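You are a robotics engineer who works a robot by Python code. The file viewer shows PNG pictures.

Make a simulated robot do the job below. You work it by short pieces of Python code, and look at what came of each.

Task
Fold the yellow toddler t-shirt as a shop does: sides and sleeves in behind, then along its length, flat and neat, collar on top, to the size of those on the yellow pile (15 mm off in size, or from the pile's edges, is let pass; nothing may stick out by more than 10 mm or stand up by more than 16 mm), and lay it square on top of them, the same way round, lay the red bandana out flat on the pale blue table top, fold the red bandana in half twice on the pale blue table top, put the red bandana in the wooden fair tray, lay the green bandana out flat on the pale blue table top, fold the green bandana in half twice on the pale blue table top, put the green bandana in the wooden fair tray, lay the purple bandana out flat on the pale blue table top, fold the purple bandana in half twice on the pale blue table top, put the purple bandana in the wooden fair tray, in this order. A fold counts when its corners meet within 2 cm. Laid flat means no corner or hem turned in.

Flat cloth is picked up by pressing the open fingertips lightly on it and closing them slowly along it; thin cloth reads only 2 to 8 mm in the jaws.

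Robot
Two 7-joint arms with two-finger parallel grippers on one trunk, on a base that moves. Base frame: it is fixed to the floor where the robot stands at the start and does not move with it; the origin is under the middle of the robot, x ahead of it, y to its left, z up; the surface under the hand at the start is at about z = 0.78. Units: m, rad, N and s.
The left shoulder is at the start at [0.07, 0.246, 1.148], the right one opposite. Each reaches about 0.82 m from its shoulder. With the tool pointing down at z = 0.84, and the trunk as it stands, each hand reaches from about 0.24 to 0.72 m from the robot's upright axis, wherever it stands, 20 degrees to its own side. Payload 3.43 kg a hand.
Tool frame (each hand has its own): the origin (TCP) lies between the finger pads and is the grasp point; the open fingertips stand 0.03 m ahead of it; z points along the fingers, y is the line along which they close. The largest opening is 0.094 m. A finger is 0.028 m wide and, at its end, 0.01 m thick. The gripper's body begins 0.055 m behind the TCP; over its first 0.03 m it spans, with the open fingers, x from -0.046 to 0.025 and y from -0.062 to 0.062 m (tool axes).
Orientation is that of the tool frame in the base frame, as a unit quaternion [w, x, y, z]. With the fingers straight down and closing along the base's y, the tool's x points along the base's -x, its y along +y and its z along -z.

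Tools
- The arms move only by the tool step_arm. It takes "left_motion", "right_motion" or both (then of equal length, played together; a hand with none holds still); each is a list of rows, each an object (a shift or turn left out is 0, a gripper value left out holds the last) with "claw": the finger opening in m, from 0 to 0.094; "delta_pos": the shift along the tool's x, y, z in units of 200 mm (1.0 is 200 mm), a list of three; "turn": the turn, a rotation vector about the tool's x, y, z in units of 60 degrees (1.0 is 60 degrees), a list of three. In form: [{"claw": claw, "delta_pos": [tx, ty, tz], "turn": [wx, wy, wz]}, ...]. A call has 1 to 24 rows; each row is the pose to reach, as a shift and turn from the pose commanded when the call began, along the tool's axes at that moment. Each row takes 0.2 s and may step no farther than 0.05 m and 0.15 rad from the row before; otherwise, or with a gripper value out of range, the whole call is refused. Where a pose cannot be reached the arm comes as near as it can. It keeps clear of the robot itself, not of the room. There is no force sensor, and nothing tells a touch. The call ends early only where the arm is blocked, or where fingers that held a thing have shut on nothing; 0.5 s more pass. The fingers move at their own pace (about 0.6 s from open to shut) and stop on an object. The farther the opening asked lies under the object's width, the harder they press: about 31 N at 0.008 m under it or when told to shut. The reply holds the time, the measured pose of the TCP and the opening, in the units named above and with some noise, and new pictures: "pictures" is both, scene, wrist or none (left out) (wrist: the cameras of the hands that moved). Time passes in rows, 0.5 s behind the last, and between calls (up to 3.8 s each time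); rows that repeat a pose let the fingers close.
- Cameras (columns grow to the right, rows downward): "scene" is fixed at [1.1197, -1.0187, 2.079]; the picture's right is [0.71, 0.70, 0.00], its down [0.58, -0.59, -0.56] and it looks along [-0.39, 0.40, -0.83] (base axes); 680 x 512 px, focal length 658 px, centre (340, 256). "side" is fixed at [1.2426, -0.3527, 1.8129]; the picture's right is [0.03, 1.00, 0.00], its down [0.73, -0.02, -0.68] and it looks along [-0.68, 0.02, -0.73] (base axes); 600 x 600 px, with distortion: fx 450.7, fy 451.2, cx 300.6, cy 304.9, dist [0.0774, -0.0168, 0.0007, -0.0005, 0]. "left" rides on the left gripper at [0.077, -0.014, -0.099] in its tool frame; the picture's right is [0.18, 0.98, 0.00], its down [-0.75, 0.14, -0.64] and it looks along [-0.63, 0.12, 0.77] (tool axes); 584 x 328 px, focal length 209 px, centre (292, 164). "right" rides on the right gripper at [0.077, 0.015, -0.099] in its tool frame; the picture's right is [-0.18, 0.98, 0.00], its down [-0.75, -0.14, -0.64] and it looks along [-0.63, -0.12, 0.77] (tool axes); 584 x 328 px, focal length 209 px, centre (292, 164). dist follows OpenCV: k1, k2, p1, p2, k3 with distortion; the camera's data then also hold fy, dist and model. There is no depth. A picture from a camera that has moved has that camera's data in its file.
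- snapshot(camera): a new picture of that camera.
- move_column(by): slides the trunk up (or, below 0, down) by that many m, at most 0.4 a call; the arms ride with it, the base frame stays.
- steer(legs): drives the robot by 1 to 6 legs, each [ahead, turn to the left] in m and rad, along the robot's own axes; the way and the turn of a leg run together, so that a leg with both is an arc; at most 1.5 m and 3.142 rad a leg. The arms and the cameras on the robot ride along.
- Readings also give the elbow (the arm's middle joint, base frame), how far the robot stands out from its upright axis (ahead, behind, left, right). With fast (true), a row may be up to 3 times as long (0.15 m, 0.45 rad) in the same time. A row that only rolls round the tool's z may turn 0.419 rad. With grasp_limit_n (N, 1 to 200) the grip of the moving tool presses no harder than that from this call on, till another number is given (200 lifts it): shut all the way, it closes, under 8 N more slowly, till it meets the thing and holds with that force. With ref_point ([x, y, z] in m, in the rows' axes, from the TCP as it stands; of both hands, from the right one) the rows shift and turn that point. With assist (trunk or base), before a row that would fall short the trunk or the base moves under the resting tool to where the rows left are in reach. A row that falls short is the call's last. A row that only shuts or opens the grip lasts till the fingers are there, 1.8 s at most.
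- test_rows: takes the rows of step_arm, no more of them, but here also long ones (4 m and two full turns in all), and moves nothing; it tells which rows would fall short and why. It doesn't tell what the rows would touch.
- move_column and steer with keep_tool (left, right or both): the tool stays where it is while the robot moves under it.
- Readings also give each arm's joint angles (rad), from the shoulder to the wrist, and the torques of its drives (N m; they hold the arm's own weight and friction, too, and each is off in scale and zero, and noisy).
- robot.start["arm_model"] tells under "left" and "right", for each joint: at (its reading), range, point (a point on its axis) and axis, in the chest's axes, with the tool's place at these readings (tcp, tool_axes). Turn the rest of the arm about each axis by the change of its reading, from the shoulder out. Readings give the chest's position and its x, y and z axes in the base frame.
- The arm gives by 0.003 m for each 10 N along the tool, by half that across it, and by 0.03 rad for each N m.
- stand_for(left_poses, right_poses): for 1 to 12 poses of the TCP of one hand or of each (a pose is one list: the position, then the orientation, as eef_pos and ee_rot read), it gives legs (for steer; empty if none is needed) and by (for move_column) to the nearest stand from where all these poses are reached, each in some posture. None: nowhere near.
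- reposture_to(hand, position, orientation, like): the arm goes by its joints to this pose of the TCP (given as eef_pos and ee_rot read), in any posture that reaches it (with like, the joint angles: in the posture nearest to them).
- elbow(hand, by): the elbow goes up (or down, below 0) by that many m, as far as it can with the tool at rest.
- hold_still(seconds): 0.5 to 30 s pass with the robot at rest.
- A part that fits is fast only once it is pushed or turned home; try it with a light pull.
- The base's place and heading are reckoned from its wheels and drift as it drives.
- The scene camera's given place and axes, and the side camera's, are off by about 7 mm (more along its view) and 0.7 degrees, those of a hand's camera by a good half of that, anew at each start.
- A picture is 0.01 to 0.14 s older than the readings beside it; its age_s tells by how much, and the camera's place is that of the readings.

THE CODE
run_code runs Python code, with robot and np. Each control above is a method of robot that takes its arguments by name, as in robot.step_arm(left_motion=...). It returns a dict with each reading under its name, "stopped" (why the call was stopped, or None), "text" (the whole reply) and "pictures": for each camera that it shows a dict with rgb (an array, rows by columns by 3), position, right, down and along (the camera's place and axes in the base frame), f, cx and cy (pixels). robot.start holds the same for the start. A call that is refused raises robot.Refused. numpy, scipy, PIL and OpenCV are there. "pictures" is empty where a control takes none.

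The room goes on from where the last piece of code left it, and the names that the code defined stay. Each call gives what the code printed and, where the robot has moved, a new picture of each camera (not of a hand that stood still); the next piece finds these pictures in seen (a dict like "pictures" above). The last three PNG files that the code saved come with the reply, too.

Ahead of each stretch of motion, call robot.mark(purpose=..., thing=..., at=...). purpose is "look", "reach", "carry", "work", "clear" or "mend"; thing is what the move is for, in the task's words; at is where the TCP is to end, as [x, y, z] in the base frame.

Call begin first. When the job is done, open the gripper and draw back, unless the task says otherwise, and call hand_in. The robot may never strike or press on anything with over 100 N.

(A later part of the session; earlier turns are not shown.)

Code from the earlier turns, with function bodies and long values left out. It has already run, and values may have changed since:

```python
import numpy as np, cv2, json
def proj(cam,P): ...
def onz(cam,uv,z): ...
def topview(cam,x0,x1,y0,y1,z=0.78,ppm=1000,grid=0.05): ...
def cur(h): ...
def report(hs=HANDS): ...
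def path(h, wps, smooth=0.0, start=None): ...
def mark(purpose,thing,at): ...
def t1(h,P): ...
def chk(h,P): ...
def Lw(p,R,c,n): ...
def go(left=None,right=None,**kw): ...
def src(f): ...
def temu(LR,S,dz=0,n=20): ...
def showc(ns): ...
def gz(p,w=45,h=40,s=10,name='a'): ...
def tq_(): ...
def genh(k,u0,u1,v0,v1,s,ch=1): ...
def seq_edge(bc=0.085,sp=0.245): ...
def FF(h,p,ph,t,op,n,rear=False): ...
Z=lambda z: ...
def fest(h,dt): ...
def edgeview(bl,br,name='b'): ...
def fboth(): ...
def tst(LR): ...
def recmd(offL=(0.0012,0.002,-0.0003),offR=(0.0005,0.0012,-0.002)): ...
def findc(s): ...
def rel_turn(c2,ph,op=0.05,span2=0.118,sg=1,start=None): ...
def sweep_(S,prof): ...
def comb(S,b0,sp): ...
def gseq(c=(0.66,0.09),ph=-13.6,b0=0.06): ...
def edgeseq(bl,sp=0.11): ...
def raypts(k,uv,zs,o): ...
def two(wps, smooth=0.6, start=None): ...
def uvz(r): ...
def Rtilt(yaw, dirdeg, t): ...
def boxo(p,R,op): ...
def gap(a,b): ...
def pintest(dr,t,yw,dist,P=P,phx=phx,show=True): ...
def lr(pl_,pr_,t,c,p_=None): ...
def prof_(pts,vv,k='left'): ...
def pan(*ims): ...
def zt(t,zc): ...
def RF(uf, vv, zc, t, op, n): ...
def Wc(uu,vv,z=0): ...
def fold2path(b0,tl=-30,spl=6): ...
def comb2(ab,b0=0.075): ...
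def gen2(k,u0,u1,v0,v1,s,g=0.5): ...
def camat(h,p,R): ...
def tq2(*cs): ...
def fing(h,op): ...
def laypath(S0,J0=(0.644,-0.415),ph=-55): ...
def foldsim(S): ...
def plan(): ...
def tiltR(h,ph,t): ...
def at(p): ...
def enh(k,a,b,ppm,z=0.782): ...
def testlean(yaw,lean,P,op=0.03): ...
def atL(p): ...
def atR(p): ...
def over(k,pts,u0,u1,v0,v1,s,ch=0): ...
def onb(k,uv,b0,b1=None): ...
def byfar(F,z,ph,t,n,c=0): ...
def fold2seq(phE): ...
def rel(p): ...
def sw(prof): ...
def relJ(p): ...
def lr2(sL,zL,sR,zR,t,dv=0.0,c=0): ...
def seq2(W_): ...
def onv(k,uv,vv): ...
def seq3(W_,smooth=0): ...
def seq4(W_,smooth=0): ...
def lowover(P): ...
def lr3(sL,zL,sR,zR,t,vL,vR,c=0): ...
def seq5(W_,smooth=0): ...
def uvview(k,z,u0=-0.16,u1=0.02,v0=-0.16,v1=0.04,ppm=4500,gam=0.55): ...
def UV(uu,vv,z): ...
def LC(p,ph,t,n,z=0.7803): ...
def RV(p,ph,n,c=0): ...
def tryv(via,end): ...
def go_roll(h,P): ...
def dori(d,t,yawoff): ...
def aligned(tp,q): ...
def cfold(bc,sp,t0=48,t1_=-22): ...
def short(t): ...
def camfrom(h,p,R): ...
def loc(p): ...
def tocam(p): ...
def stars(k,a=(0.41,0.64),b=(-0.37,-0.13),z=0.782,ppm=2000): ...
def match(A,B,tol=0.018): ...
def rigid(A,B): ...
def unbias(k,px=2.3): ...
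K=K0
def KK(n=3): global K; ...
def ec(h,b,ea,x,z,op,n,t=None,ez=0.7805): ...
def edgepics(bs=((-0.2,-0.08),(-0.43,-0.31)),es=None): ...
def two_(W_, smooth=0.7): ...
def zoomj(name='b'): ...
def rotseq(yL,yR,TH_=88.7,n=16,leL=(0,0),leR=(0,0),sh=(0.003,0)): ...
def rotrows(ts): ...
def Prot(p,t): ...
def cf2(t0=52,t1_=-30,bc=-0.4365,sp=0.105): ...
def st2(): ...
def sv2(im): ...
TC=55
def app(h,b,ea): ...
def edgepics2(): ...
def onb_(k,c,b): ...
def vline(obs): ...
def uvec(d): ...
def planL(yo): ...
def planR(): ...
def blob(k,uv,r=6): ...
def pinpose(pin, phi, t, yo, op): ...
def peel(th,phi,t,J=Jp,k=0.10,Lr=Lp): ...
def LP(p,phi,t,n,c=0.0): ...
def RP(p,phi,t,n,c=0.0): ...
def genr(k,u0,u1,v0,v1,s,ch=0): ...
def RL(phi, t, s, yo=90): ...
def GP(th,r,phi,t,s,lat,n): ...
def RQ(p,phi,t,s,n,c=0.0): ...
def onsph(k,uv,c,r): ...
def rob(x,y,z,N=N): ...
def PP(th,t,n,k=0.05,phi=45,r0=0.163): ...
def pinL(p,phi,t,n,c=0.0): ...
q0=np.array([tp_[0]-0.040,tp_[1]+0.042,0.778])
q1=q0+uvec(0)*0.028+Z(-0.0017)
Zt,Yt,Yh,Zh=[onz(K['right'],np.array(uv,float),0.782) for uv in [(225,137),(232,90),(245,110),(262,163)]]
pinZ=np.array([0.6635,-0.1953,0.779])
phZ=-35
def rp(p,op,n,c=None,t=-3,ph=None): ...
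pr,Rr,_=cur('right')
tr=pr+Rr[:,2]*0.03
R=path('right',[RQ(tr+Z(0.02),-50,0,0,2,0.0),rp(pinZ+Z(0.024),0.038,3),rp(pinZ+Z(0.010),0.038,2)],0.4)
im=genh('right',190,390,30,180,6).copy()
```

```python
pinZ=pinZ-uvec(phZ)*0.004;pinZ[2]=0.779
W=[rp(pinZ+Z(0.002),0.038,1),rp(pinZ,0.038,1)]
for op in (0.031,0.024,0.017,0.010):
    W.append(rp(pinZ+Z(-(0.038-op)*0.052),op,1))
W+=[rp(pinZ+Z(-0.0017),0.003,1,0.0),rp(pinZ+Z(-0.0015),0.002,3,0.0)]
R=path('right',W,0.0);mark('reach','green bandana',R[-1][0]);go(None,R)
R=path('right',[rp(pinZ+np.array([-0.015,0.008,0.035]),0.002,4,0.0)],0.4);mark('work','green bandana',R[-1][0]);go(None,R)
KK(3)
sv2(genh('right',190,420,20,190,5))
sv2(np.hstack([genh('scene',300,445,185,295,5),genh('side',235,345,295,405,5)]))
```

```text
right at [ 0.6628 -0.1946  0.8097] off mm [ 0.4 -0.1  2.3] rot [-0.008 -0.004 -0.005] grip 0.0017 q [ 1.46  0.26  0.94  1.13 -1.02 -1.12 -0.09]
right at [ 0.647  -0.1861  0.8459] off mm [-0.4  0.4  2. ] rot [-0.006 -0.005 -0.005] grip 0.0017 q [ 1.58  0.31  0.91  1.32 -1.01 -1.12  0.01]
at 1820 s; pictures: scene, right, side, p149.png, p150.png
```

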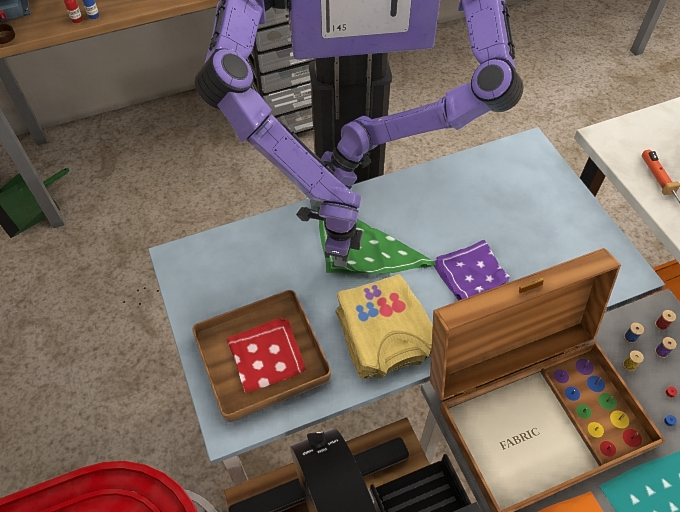

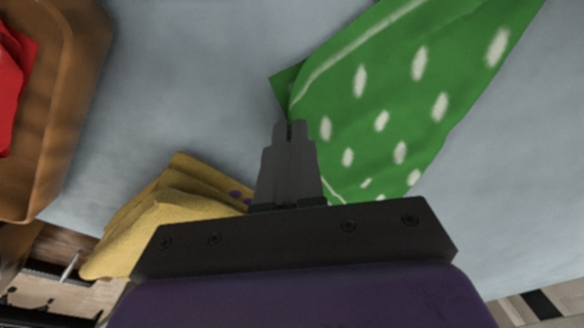

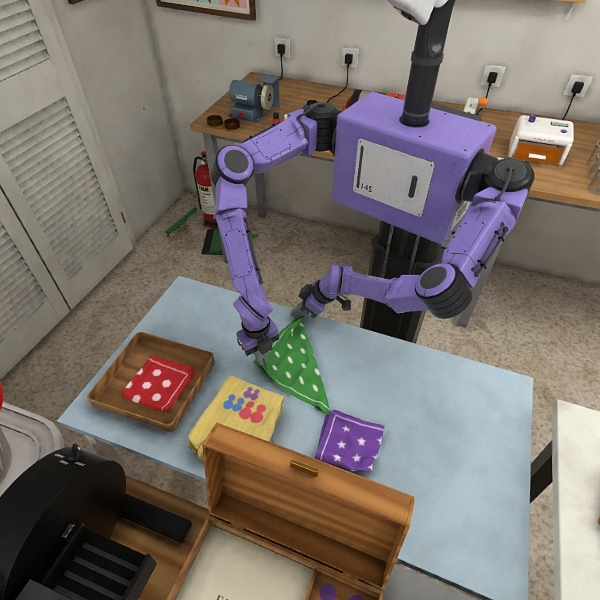

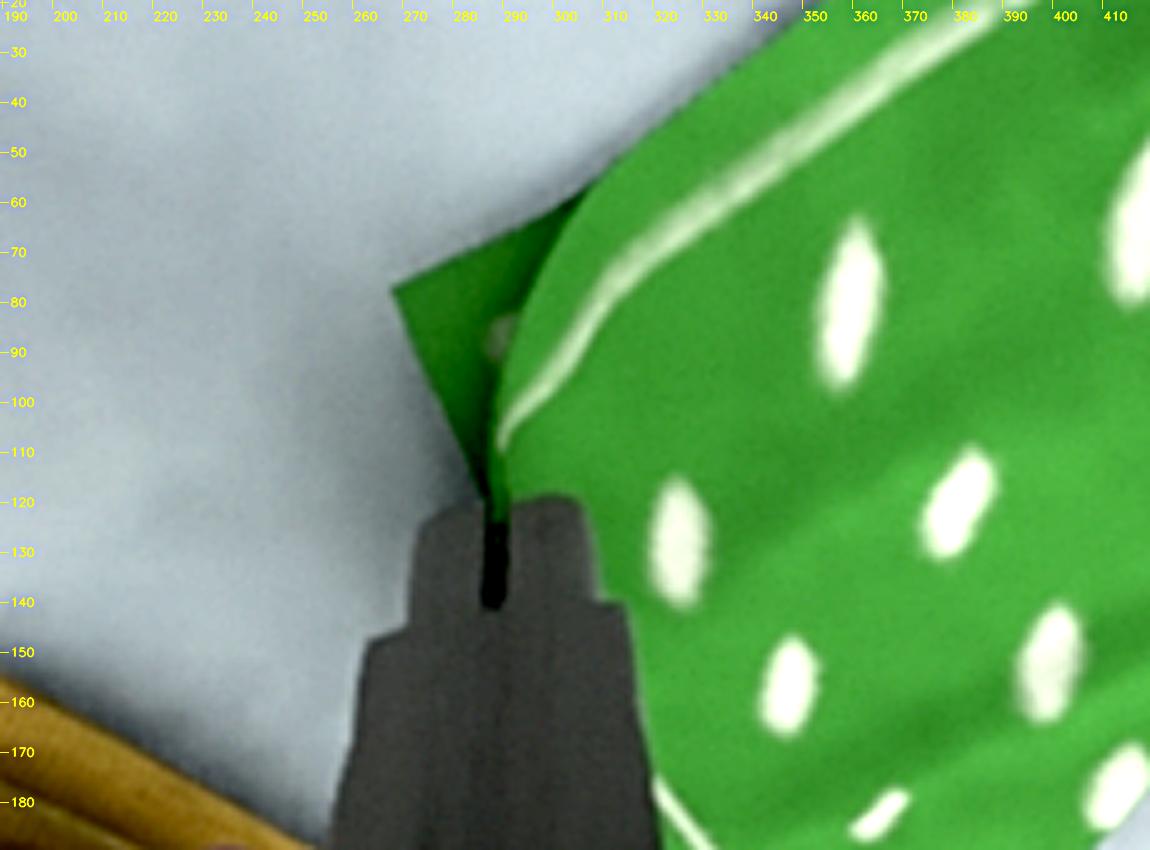

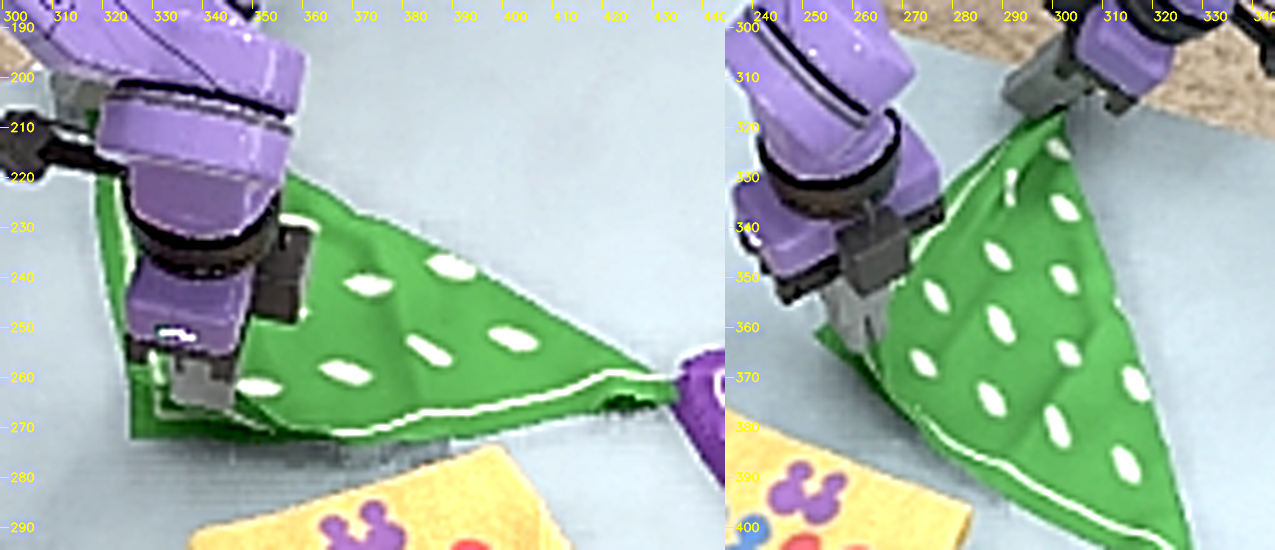

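```python
pa=np.array([0.440,-0.166,0.7775]);pb=np.array([0.424,-0.222,0.7775])
Mid=np.array([0.543,-0.108,0.783]);nn=np.array([-0.644,0.765,0]);
def arc(th,n,ph=-42,t=0,r=0.168,k=0.80):
    th=np.radians(th);return RQ(Mid-nn*r*np.cos(th)+Z(k*r*np.sin(th)),ph,t,0,n)
L=path('left',[pinL(pa,-82,35,1),pinL(pb,-84,35,7),pinL(pb+np.array([-0.012,0.0,0.05]),-84,33,3),Lw(np.array([0.385,-0.05,0.90]),dori(-75,22,0),0.0,5),Lw(np.array([0.42,0.22,0.91]),dori(-70,12,0),0.02,8)],0.5)
R=path('right',[arc(30,4),arc(50,5),arc(55,7),arc(80,4),arc(105,4)],0.8)
print(len(L),len(R),tst((L,R))[:300],[gap(l,r) for l,r in zip(L,R)][::2],chk('left',L))
R2=path('right',[arc(130,3),arc(155,3),arc(172,3),RQ((0.40,0.03,0.795),-42,0,0,4)],0.6,start=R[-1])
print(t1('right',R[-1:]+R2))
```

```text
24 24 left hand would fall short: row 18, 19, 20, 21, 22, 23, 24 (row 18: joint 4 at its end (1 is at the shoulder); short by 0.024 m and 0.017 rad; the last pose is in reach with the trunk moved by -0.35 m; with assist the robot looks for a place from which the rows are in reach) [0.088, 0.09, 0.087, 0.081, 0.079, 0.072, 0.085, 0.121, 0.148, 0.153, 0.17, 0.195] [0.039 0.05 ]
right hand would fall short: row 2, 3, 4, 5, 6, 7, 8, 9, 10, 11, 12, 13, 14 (row 2: the arm would meet the other arm; short by 0.019 m and 0.0 rad; the last pose is in reach with the trunk moved by -0.2 m; with assist the robot looks for a place from which the rows are in reach)
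at 1820 s; pictures: scene, side
```

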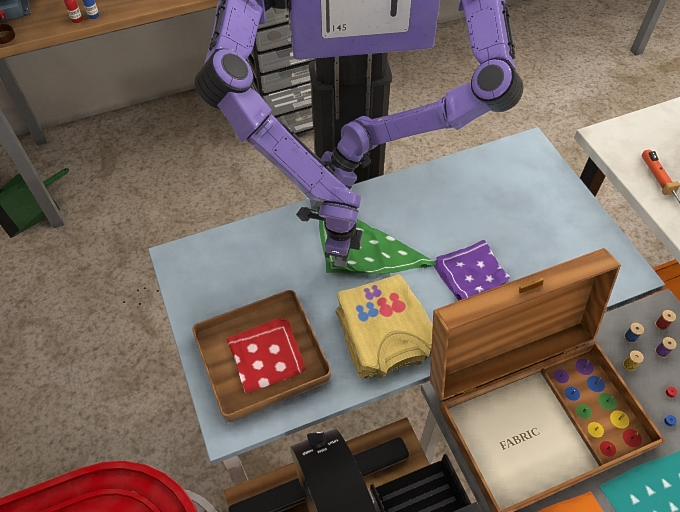

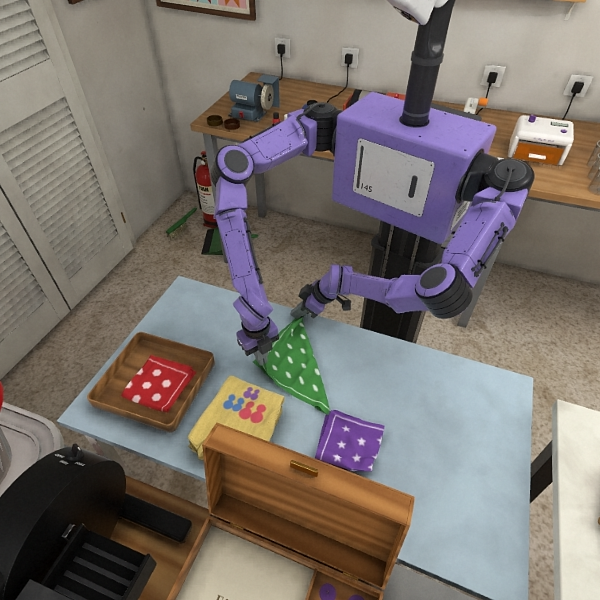

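```python
L=path('left',[pinL(pa,-82,35,1),pinL(pb,-84,35,7),pinL(pb+np.array([-0.012,0.0,0.045]),-84,33,3),Lw(np.array([0.435,-0.04,0.86]),dori(-75,18,0),0.0,5),Lw(np.array([0.54,0.23,0.86]),dori(-70,0,0),0.02,8)],0.5)
R=path('right',[arc(30,4),arc(50,5),arc(55,7),arc(80,4),arc(105,4)],0.8)
r=tst((L,R));print(r[:300],[gap(l,r_) for l,r_ in zip(L,R)][::2],chk('left',L))
if r.startswith('every'):
    mark('work','green bandana',R[-1][0]);go(L,R)
    KK(3)
    sv2(np.hstack([genh('scene',290,515,165,305,4),genh('side',235,395,290,430,4)]))
    sv2(cv2.resize(K['right']['rgb'][:240,60:560],None,fx=2.4,fy=2.4,interpolation=cv2.INTER_CUBIC))
```

```text
every row is in reach [0.088, 0.09, 0.087, 0.081, 0.079, 0.075, 0.07, 0.096, 0.11, 0.125, 0.141, 0.153] [0.038 0.061]
left at [0.5414 0.2306 0.8876] off mm [ 1.4  0.6 -2.4] rot [-0.014  0.004 -0.011] grip 0.0203 q [ 2.2   1.02  0.27  2.33 -1.62 -0.94  0.48]
right at [ 0.516  -0.0736  0.9437] off mm [1.  1.2 0.9] rot [-0.007  0.003 -0.007] grip 0.0017 q [ 1.96  0.25  0.9   1.99 -1.12 -1.08  0.77]
at 1826 s; pictures: scene, right, left, side, p151.png, p152.png
```

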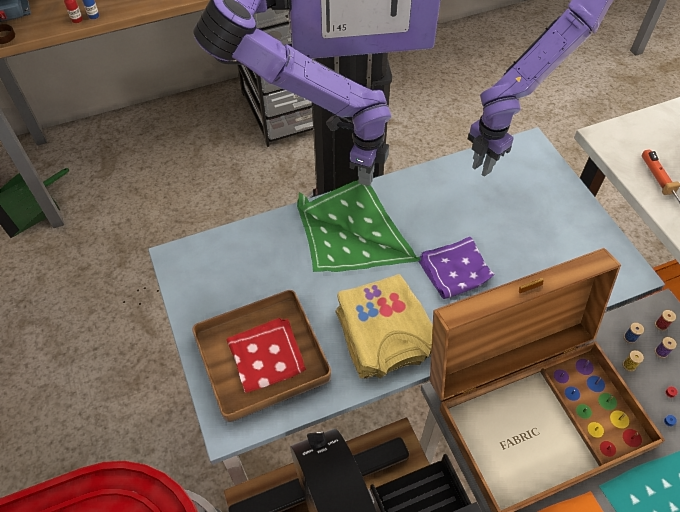

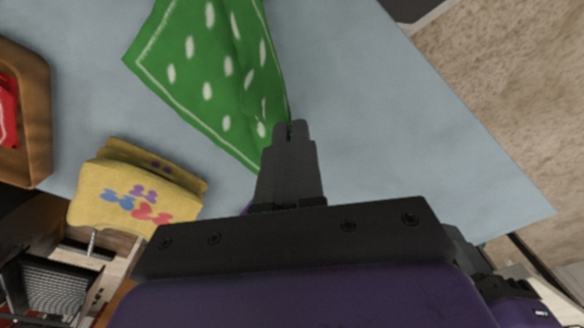

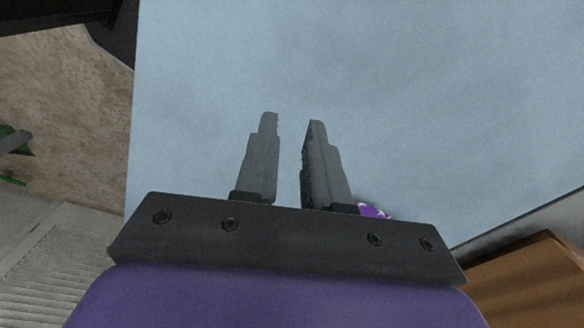

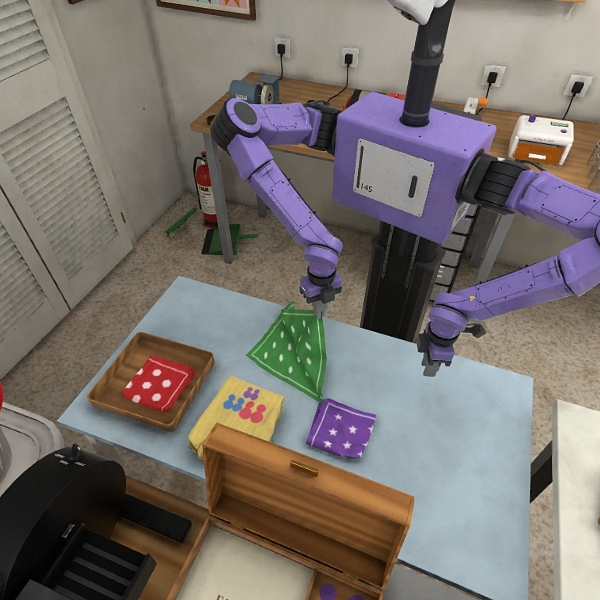

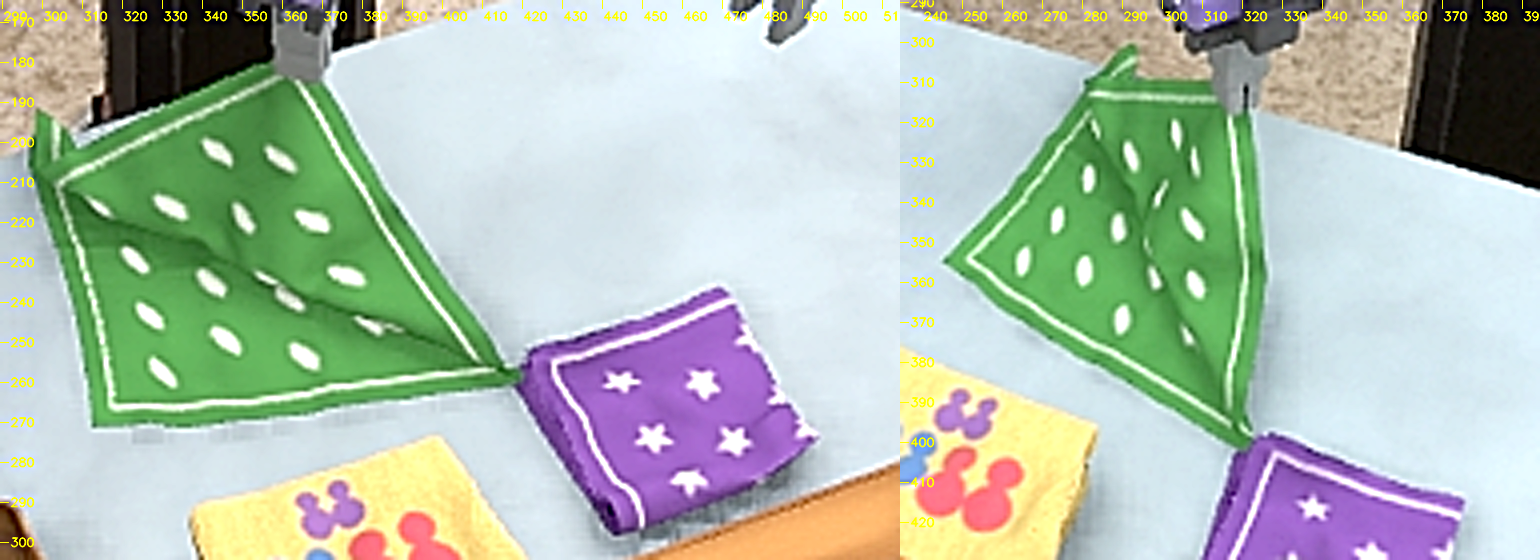

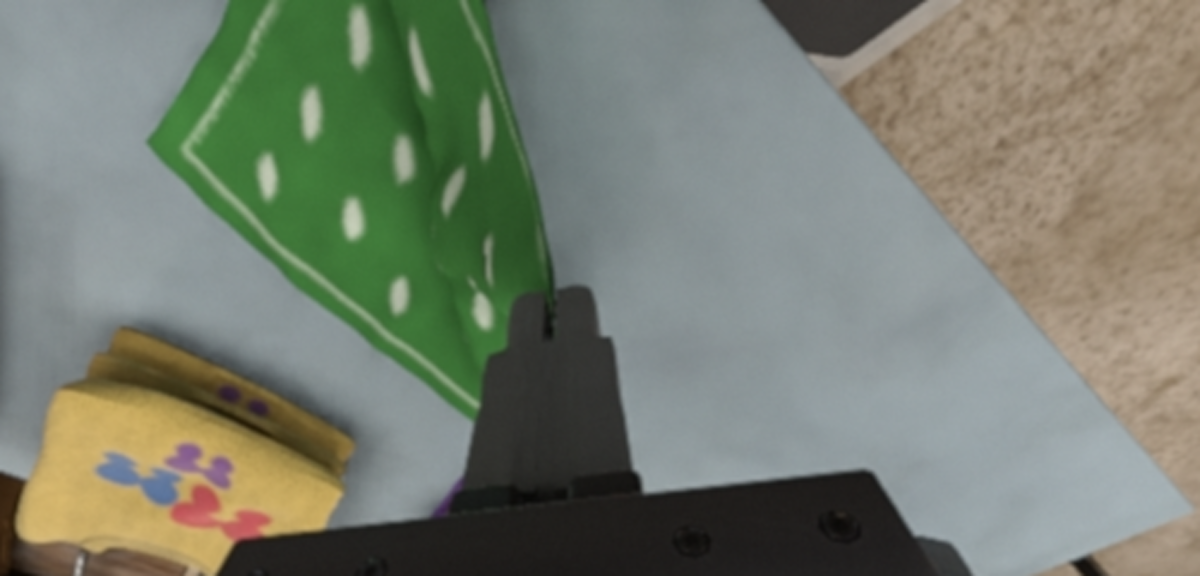

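```python
print(np.round(onz(K['scene'],np.array([[297,192],[300,210],[313,271],[418,259.]]),0.783),3))
R=path('right',[RQ((0.465,-0.035,0.895),-42,0,0,3),RQ((0.425,0.005,0.845),-42,3,0,3),RQ((0.408,0.030,0.812),-42,8,0,3),RQ((0.402,0.040,0.797),-42,12,0,3)],0.6)
print(t1('right',R))
mark('work','green bandana',R[-1][0]);go(None,R)
KK(3)
sv2(np.hstack([topview(K[k],0.34,0.84,-0.30,0.18,0.782,1600,0.02) for k in ('scene','side')]))
sv2(cv2.resize(K['right']['rgb'][:240,60:560],None,fx=2.4,fy=2.4,interpolation=cv2.INTER_CUBIC))
```

```text
[[ 0.379 -0.202  0.783]
 [ 0.437 -0.215  0.783]
 [ 0.621 -0.249  0.783]
 [ 0.683 -0.004  0.783]]
every row is in reach
right at [0.3989 0.0466 0.8273] off mm [1.5 2.5 1. ] rot [-0.004 -0.001 -0.009] grip 0.0017 q [ 1.57 -0.3   0.87  1.88 -1.54 -1.3   1.6 ]
at 1829 s; pictures: scene, right, side, p153.png, p154.png
```

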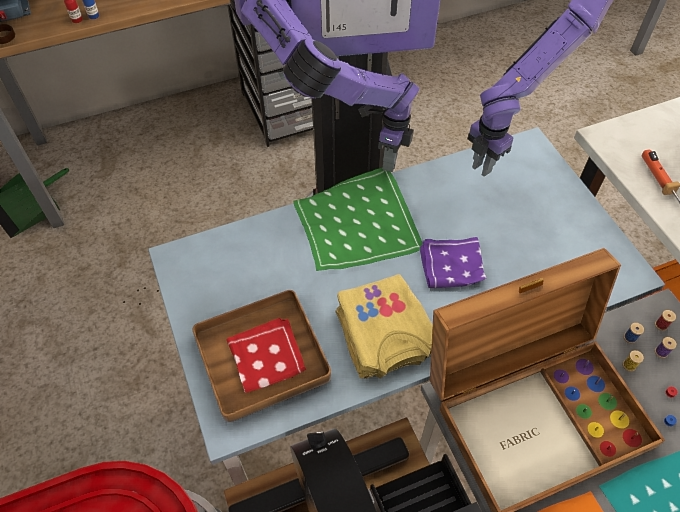

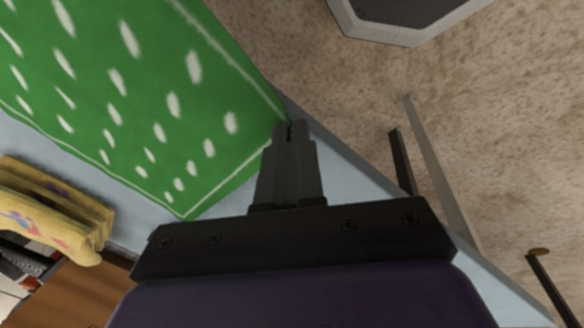

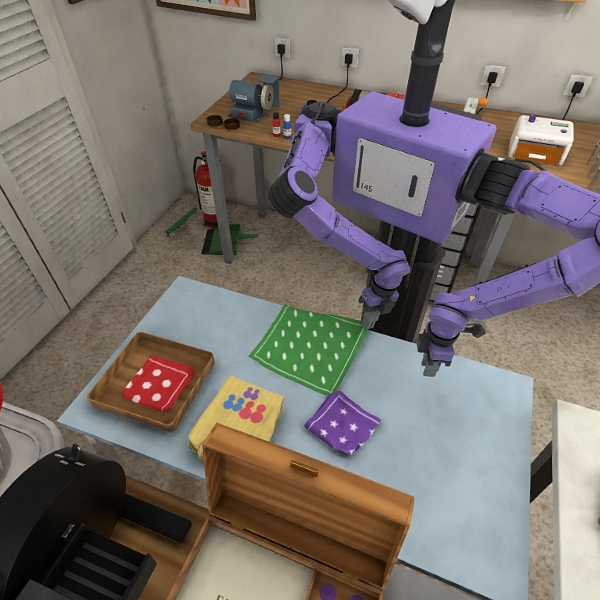

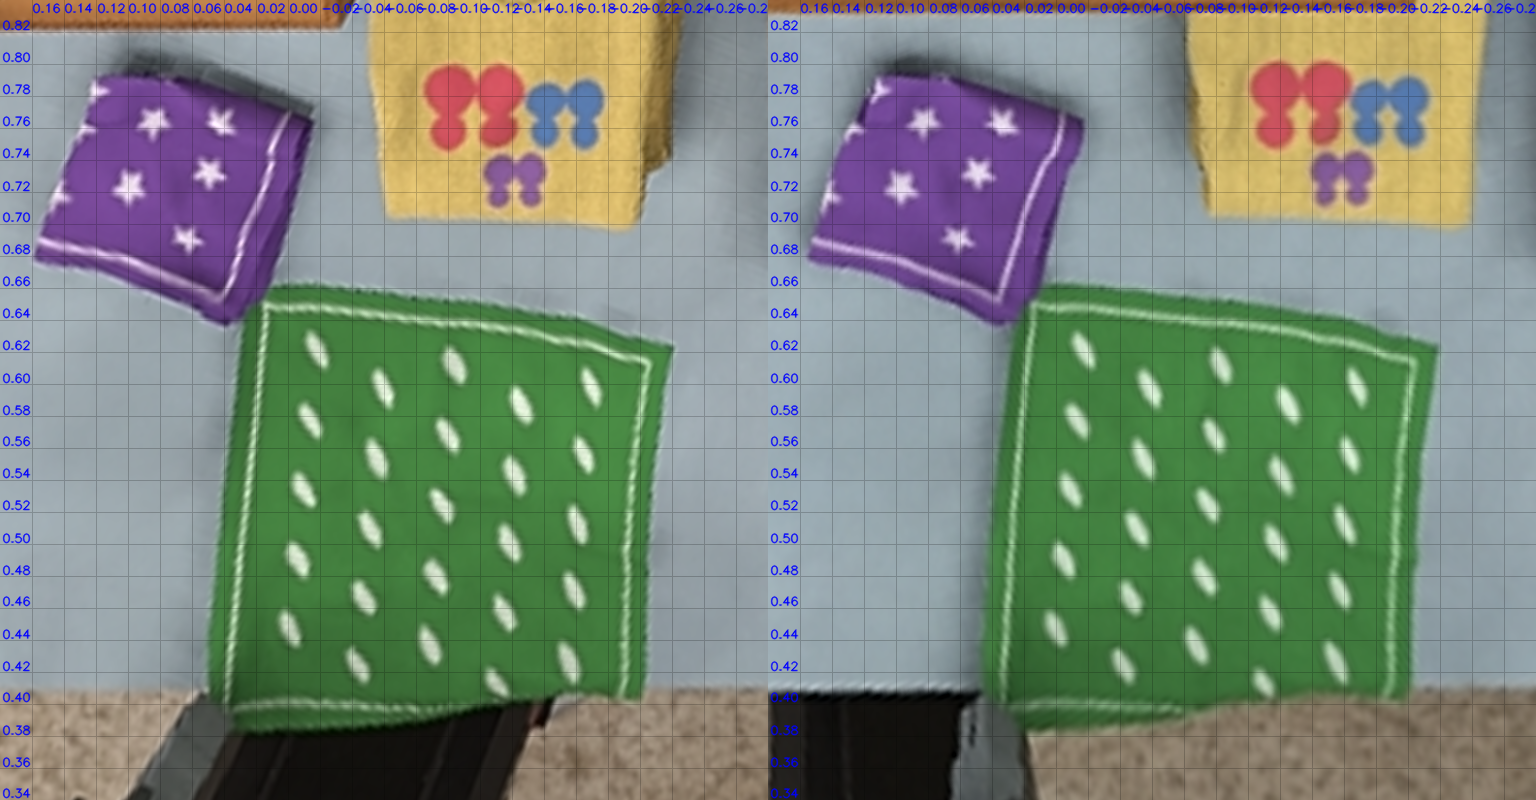

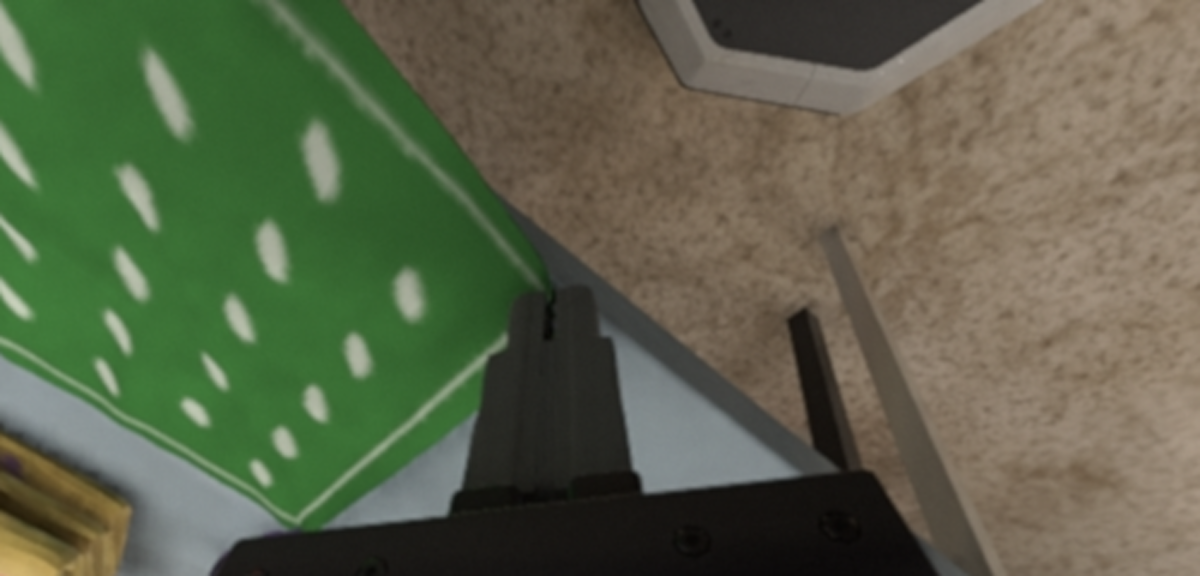

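```python
for f in ['edgeseq','rotseq','rotrows','cfold','cf2','edgepics2','pair','mh','setPS','emu','tip','ori']:
    try: print(src(globals()[f]))
    except Exception as e: print(f,'ERR',e)
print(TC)
sv2(np.hstack([genh('scene',400,470,225,275,12),genh('side',315,365,375,425,12)]))
```

```text
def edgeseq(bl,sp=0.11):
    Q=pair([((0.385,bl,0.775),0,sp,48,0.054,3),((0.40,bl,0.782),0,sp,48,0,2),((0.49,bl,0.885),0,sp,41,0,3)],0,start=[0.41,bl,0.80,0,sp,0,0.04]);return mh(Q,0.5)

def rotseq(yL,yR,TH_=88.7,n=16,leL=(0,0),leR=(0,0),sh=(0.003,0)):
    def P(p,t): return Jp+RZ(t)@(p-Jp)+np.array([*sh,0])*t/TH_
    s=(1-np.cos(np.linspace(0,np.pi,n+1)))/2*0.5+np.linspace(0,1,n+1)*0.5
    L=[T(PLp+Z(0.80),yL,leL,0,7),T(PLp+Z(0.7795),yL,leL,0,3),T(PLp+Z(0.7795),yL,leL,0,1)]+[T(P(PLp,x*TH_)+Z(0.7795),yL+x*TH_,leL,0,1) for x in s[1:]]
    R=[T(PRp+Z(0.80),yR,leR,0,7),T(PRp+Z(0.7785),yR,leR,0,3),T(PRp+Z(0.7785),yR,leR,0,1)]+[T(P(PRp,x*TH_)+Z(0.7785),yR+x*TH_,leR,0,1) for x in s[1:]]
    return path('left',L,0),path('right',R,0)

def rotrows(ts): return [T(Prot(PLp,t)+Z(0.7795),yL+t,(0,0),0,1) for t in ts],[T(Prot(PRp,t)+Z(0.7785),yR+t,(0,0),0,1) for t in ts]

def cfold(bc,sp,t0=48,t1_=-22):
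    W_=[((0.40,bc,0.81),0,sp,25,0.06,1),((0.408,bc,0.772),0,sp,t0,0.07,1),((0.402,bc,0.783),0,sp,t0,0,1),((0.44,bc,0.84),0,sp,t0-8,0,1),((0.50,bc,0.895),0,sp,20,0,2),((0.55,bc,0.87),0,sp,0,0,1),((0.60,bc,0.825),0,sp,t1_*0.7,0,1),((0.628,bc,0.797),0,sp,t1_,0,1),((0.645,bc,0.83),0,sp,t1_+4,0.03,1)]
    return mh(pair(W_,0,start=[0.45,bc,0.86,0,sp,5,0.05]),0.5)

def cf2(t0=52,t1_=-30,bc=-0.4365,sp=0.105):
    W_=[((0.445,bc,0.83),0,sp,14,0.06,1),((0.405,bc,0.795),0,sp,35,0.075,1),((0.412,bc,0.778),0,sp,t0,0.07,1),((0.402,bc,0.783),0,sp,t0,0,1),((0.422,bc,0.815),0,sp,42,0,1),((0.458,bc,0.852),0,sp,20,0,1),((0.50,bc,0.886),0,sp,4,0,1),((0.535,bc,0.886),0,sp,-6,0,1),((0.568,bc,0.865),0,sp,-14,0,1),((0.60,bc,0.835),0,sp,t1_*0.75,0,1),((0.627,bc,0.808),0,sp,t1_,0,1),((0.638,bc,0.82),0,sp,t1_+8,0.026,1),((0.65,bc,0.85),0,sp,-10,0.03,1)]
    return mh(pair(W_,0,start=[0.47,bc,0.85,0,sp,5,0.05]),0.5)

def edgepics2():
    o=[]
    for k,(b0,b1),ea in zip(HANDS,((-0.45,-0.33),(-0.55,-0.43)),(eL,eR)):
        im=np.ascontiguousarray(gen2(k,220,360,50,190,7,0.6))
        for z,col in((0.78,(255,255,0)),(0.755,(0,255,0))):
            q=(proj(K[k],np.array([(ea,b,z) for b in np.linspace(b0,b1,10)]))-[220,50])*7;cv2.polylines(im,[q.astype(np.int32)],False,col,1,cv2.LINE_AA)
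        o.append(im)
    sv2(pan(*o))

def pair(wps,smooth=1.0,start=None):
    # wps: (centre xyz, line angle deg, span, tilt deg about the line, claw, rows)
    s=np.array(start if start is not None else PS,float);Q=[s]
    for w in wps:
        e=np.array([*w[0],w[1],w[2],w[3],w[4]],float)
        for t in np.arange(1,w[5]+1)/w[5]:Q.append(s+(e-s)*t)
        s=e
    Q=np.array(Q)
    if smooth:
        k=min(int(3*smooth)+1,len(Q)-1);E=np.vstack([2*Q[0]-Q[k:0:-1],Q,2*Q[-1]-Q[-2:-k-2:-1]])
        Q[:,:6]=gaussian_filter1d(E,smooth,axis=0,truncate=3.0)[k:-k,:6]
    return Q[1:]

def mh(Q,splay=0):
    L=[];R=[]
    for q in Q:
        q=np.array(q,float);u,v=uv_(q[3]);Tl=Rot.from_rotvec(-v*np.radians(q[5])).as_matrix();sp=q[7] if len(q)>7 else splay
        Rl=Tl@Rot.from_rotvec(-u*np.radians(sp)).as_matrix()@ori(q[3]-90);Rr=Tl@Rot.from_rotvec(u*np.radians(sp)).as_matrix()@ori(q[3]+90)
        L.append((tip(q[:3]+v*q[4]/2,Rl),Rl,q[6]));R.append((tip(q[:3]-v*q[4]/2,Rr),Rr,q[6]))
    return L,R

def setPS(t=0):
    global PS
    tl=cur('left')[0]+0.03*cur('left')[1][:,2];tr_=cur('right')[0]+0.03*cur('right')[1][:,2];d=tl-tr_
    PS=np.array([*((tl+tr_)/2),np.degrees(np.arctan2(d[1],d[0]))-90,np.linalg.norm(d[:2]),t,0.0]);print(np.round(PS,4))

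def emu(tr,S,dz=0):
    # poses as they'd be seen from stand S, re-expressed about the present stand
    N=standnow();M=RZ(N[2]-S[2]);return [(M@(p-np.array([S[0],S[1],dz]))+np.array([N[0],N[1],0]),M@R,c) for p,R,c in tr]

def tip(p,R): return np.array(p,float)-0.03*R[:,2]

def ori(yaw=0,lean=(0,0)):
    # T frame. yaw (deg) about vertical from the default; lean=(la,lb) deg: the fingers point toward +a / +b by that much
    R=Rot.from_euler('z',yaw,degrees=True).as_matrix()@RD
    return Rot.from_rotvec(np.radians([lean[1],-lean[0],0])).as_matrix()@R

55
at 1829 s; pictures: p155.png
```

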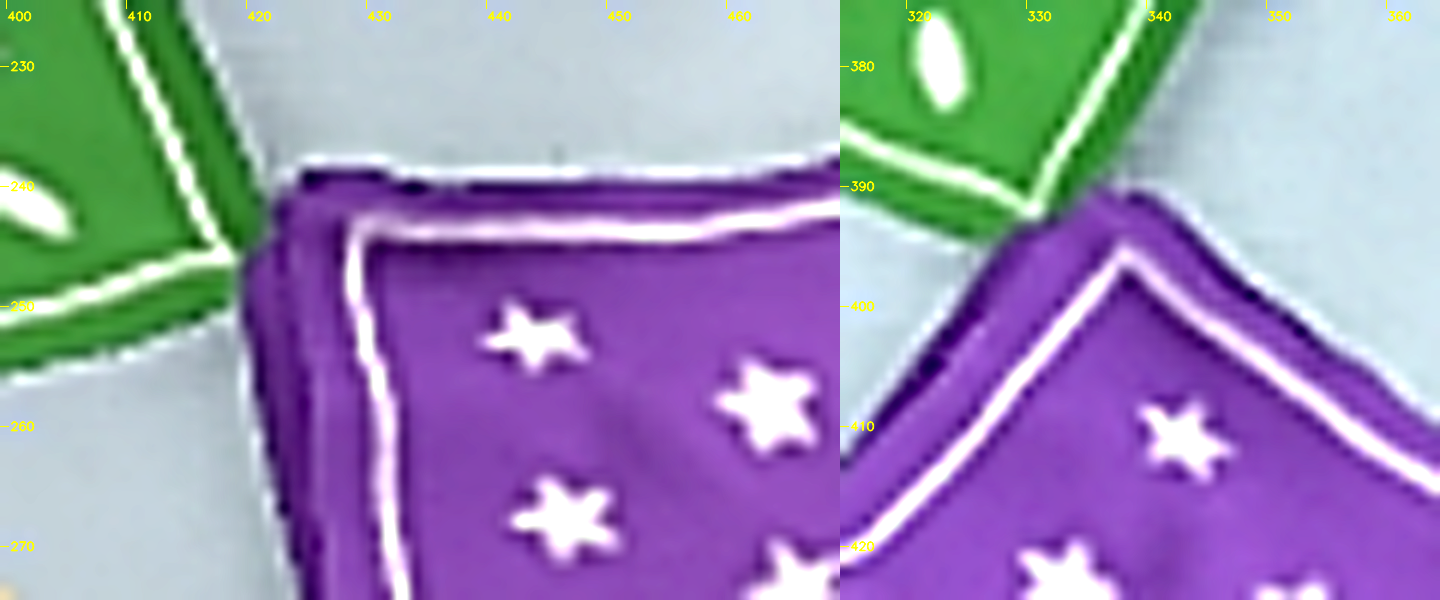

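```python
def foldtest(bl,br,aend=0.625):
    W=[(0.40,bl,0.83,0.40,br,0.83,25,0.06,1),(0.405,bl,0.785,0.405,br,0.785,45,0.07,2),(0.412,bl,0.772,0.412,br,0.772,55,0.07,1),(0.402,bl,0.783,0.402,br,0.783,55,0,1),(0.44,bl,0.85,0.44,br,0.85,30,0,2),(0.52,bl,0.885,0.52,br,0.885,0,0,3),(0.59,bl,0.84,0.59,br,0.84,-22,0,3),(aend,bl,0.80,aend,br,0.80,-31,0,2),(aend+0.02,bl,0.84,aend+0.02,br,0.84,-10,0.03,2)]
    return two_(W,0)
F1=foldtest(0.012,-0.222);F2=foldtest(0.15,0.04)
for S in [(0.156,0.049,-14.3),(0.14,0.03,-8),(0.14,0.0,0),(0.14,-0.04,0),(0.15,-0.09,0),(0.13,-0.02,-5)]:
    for dz in (0,-0.06):
        print(S,dz,'| F1',temu(F1,S,dz,24)[:130],'| F2',temu(F2,S,dz,24)[:130])
```

```text
(0.156, 0.049, -14.3) 0 | F1 right hand would fall short: row 11, 12, 13, 14, 15, 16, 17 (row 11: the arm would meet the robot's body; short by 0.016 m and 0.0 | F2 left hand would fall short: row 1, 2, 3, 7, 8, 9, 10, 11 (row 1: joint 4 at its end (1 is at the shoulder); short by 0.105 m and 0
(0.156, 0.049, -14.3) -0.06 | F1 left hand would fall short: row 1, 2, 3, 4, 5, 6, 7 (row 1: the arm would meet the robot's body; short by 0.042 m and 0.087 rad; a | F2 left hand would fall short: row 1, 2, 3, 4, 5, 6, 7, 8, 9, 10 (row 1: joint 4 at its end (1 is at the shoulder); short by 0.123 m 
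(0.14, 0.03, -8) 0 | F1 right hand would fall short: row 1, 12, 13, 14, 15, 16, 17 (row 1: joint 4 at its end (1 is at the shoulder); short by 0.018 m and | F2 left hand would fall short: row 1, 2, 7, 8 (row 1: joint 4 at its end (1 is at the shoulder); short by 0.078 m and 0.314 rad; anot
(0.14, 0.03, -8) -0.06 | F1 left hand would fall short: row 1, 2, 3, 4, 5, 6, 7 (row 1: the arm would meet the robot's body; short by 0.023 m and 0.052 rad; a | F2 left hand would fall short: row 1, 2, 3, 4, 5, 6, 7, 8, 9 (row 1: joint 4 at its end (1 is at the shoulder); short by 0.103 m and 
(0.14, 0.0, 0) 0 | F1 left hand would fall short: row 15 (row 15: the arm is stretched; short by 0.004 m and 0.017 rad; another posture of the arm reach | F2 left hand would fall short: row 1 (row 1: joint 4 at its end (1 is at the shoulder); short by 0.049 m and 0.244 rad; another postu
(0.14, 0.0, 0) -0.06 | F1 left hand would fall short: row 1, 2, 3, 4, 5, 6, 7 (row 1: the arm would meet the robot's body; short by 0.025 m and 0.07 rad; an | F2 left hand would fall short: row 1, 2, 3, 4, 5, 6, 7, 8 (row 1: joint 4 at its end (1 is at the shoulder); short by 0.093 m and 0.4
(0.14, -0.04, 0) 0 | F1 right hand would fall short: row 1, 7, 8, 10, 13, 14, 15, 16, 17 (row 1: joint 4 at its end (1 is at the shoulder); short by 0.023 | F2 left hand would fall short: row 1, 2, 7, 8, 11, 13, 14, 15, 16 (row 1: joint 4 at its end (1 is at the shoulder); short by 0.051 m
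(0.14, -0.04, 0) -0.06 | F1 left hand would fall short: row 1, 2, 3, 4, 5, 6, 7 (row 1: joint 4 at its end (1 is at the shoulder); short by 0.126 m and 0.401  | F2 left hand would fall short: row 1, 2, 3, 4, 5, 6, 7, 8, 9 (row 1: joint 4 at its end (1 is at the shoulder); short by 0.074 m and 
(0.15, -0.09, 0) 0 | F1 every row is in reach | F2 left hand would fall short: row 1, 2, 3, 7, 8, 9, 10, 15 (row 1: joint 4 at its end (1 is at the shoulder); short by 0.049 m and 0
(0.15, -0.09, 0) -0.06 | F1 left hand would fall short: row 1, 2, 3, 4, 5, 6, 7, 8 (row 1: joint 4 at its end (1 is at the shoulder); short by 0.122 m and 0.4 | F2 left hand would fall short: row 1, 2, 3, 4, 5, 6, 7, 8, 9 (row 1: joint 4 at its end (1 is at the shoulder); short by 0.064 m and 
(0.13, -0.02, -5) 0 | F1 right hand would fall short: row 11, 12, 13, 14, 15, 16, 17 (row 11: the arm would meet the robot's body; short by 0.007 m and 0.0 | F2 left hand would fall short: row 1, 2, 7, 8, 9 (row 1: joint 4 at its end (1 is at the shoulder); short by 0.056 m and 0.314 rad; a
(0.13, -0.02, -5) -0.06 | F1 left hand would fall short: row 1, 2, 3, 4, 5, 6, 7 (row 1: joint 4 at its end (1 is at the shoulder); short by 0.105 m and 0.314  | F2 left hand would fall short: row 1, 2, 3, 4, 5, 6, 7, 8, 9 (row 1: joint 4 at its end (1 is at the shoulder); short by 0.077 m and
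at 1829 s; pictures: scene, side
```

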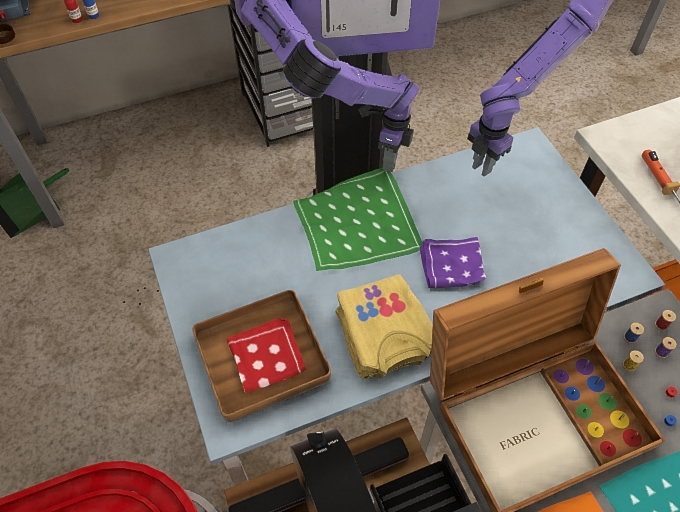

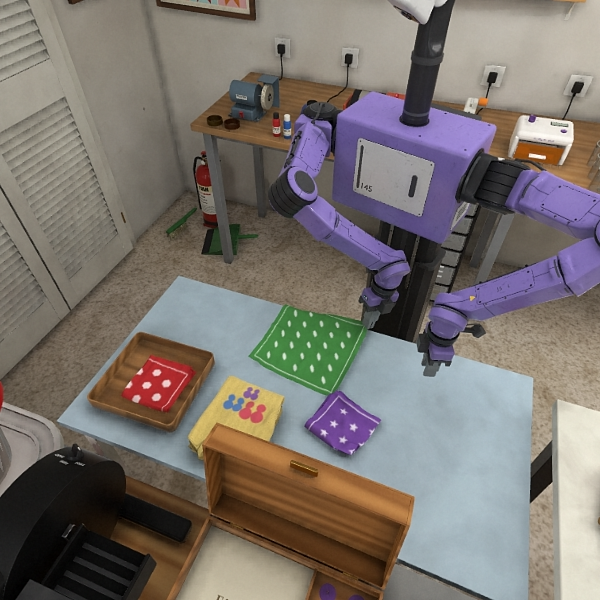

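```python
e=np.array([0.396,0.042,0.788]);o=uvec(138)
R=path('right',[RQ(e,-42,14,0,2),RQ(e+o*0.004,-42,14,0,2,0.016),RQ(e+o*0.012,-42,14,0,1,0.022),RQ(e+o*0.03+Z(0.012),-42,12,0,2,0.022),RQ(e+o*0.015+Z(0.06),-42,8,0,2,0.022)],0.4)
print(t1('right',R));mark('clear','green bandana',R[-1][0]);go(None,R)
y0=np.array([0.590,-0.200,0.777]);y1=y0+np.array([0.021,0.0,0])
R=path('right',[RQ((0.48,-0.07,0.85),-30,4,0,5,0.0),RQ(y0+Z(0.03),-15,0,0,6),RQ(y0+Z(0.008),-15,0,0,2),RQ(y0,-15,0,0,2),RQ(y1,-11,0,0,4),RQ(y1+Z(0.02),-11,0,0,2),RQ((0.56,-0.20,0.86),-5,0,0,3,0.02)],0.35)
print(t1('right',R));mark('work','green bandana',y1+Z(0.03));go(None,R)
KK(3)
sv2(np.hstack([topview(K[k],0.34,0.84,-0.30,0.18,0.782,1600,0.02) for k in ('scene','side')]))
```

```text
every row is in reach
right at [0.3835 0.0575 0.8782] off mm [1.7 2.7 0.5] rot [-0.005  0.    -0.008] grip 0.0217 q [ 1.43 -0.11  1.09  2.   -1.48 -1.61  1.62]
every row is in reach
right at [ 0.5606 -0.1992  0.8914] off mm [0.6 0.8 1.4] rot [-0.008 -0.001 -0.006] grip 0.02 q [ 1.51  0.7   1.18  1.84 -1.36 -1.39 -0.14]
at 1837 s; pictures: scene, right, side, p156.png
```

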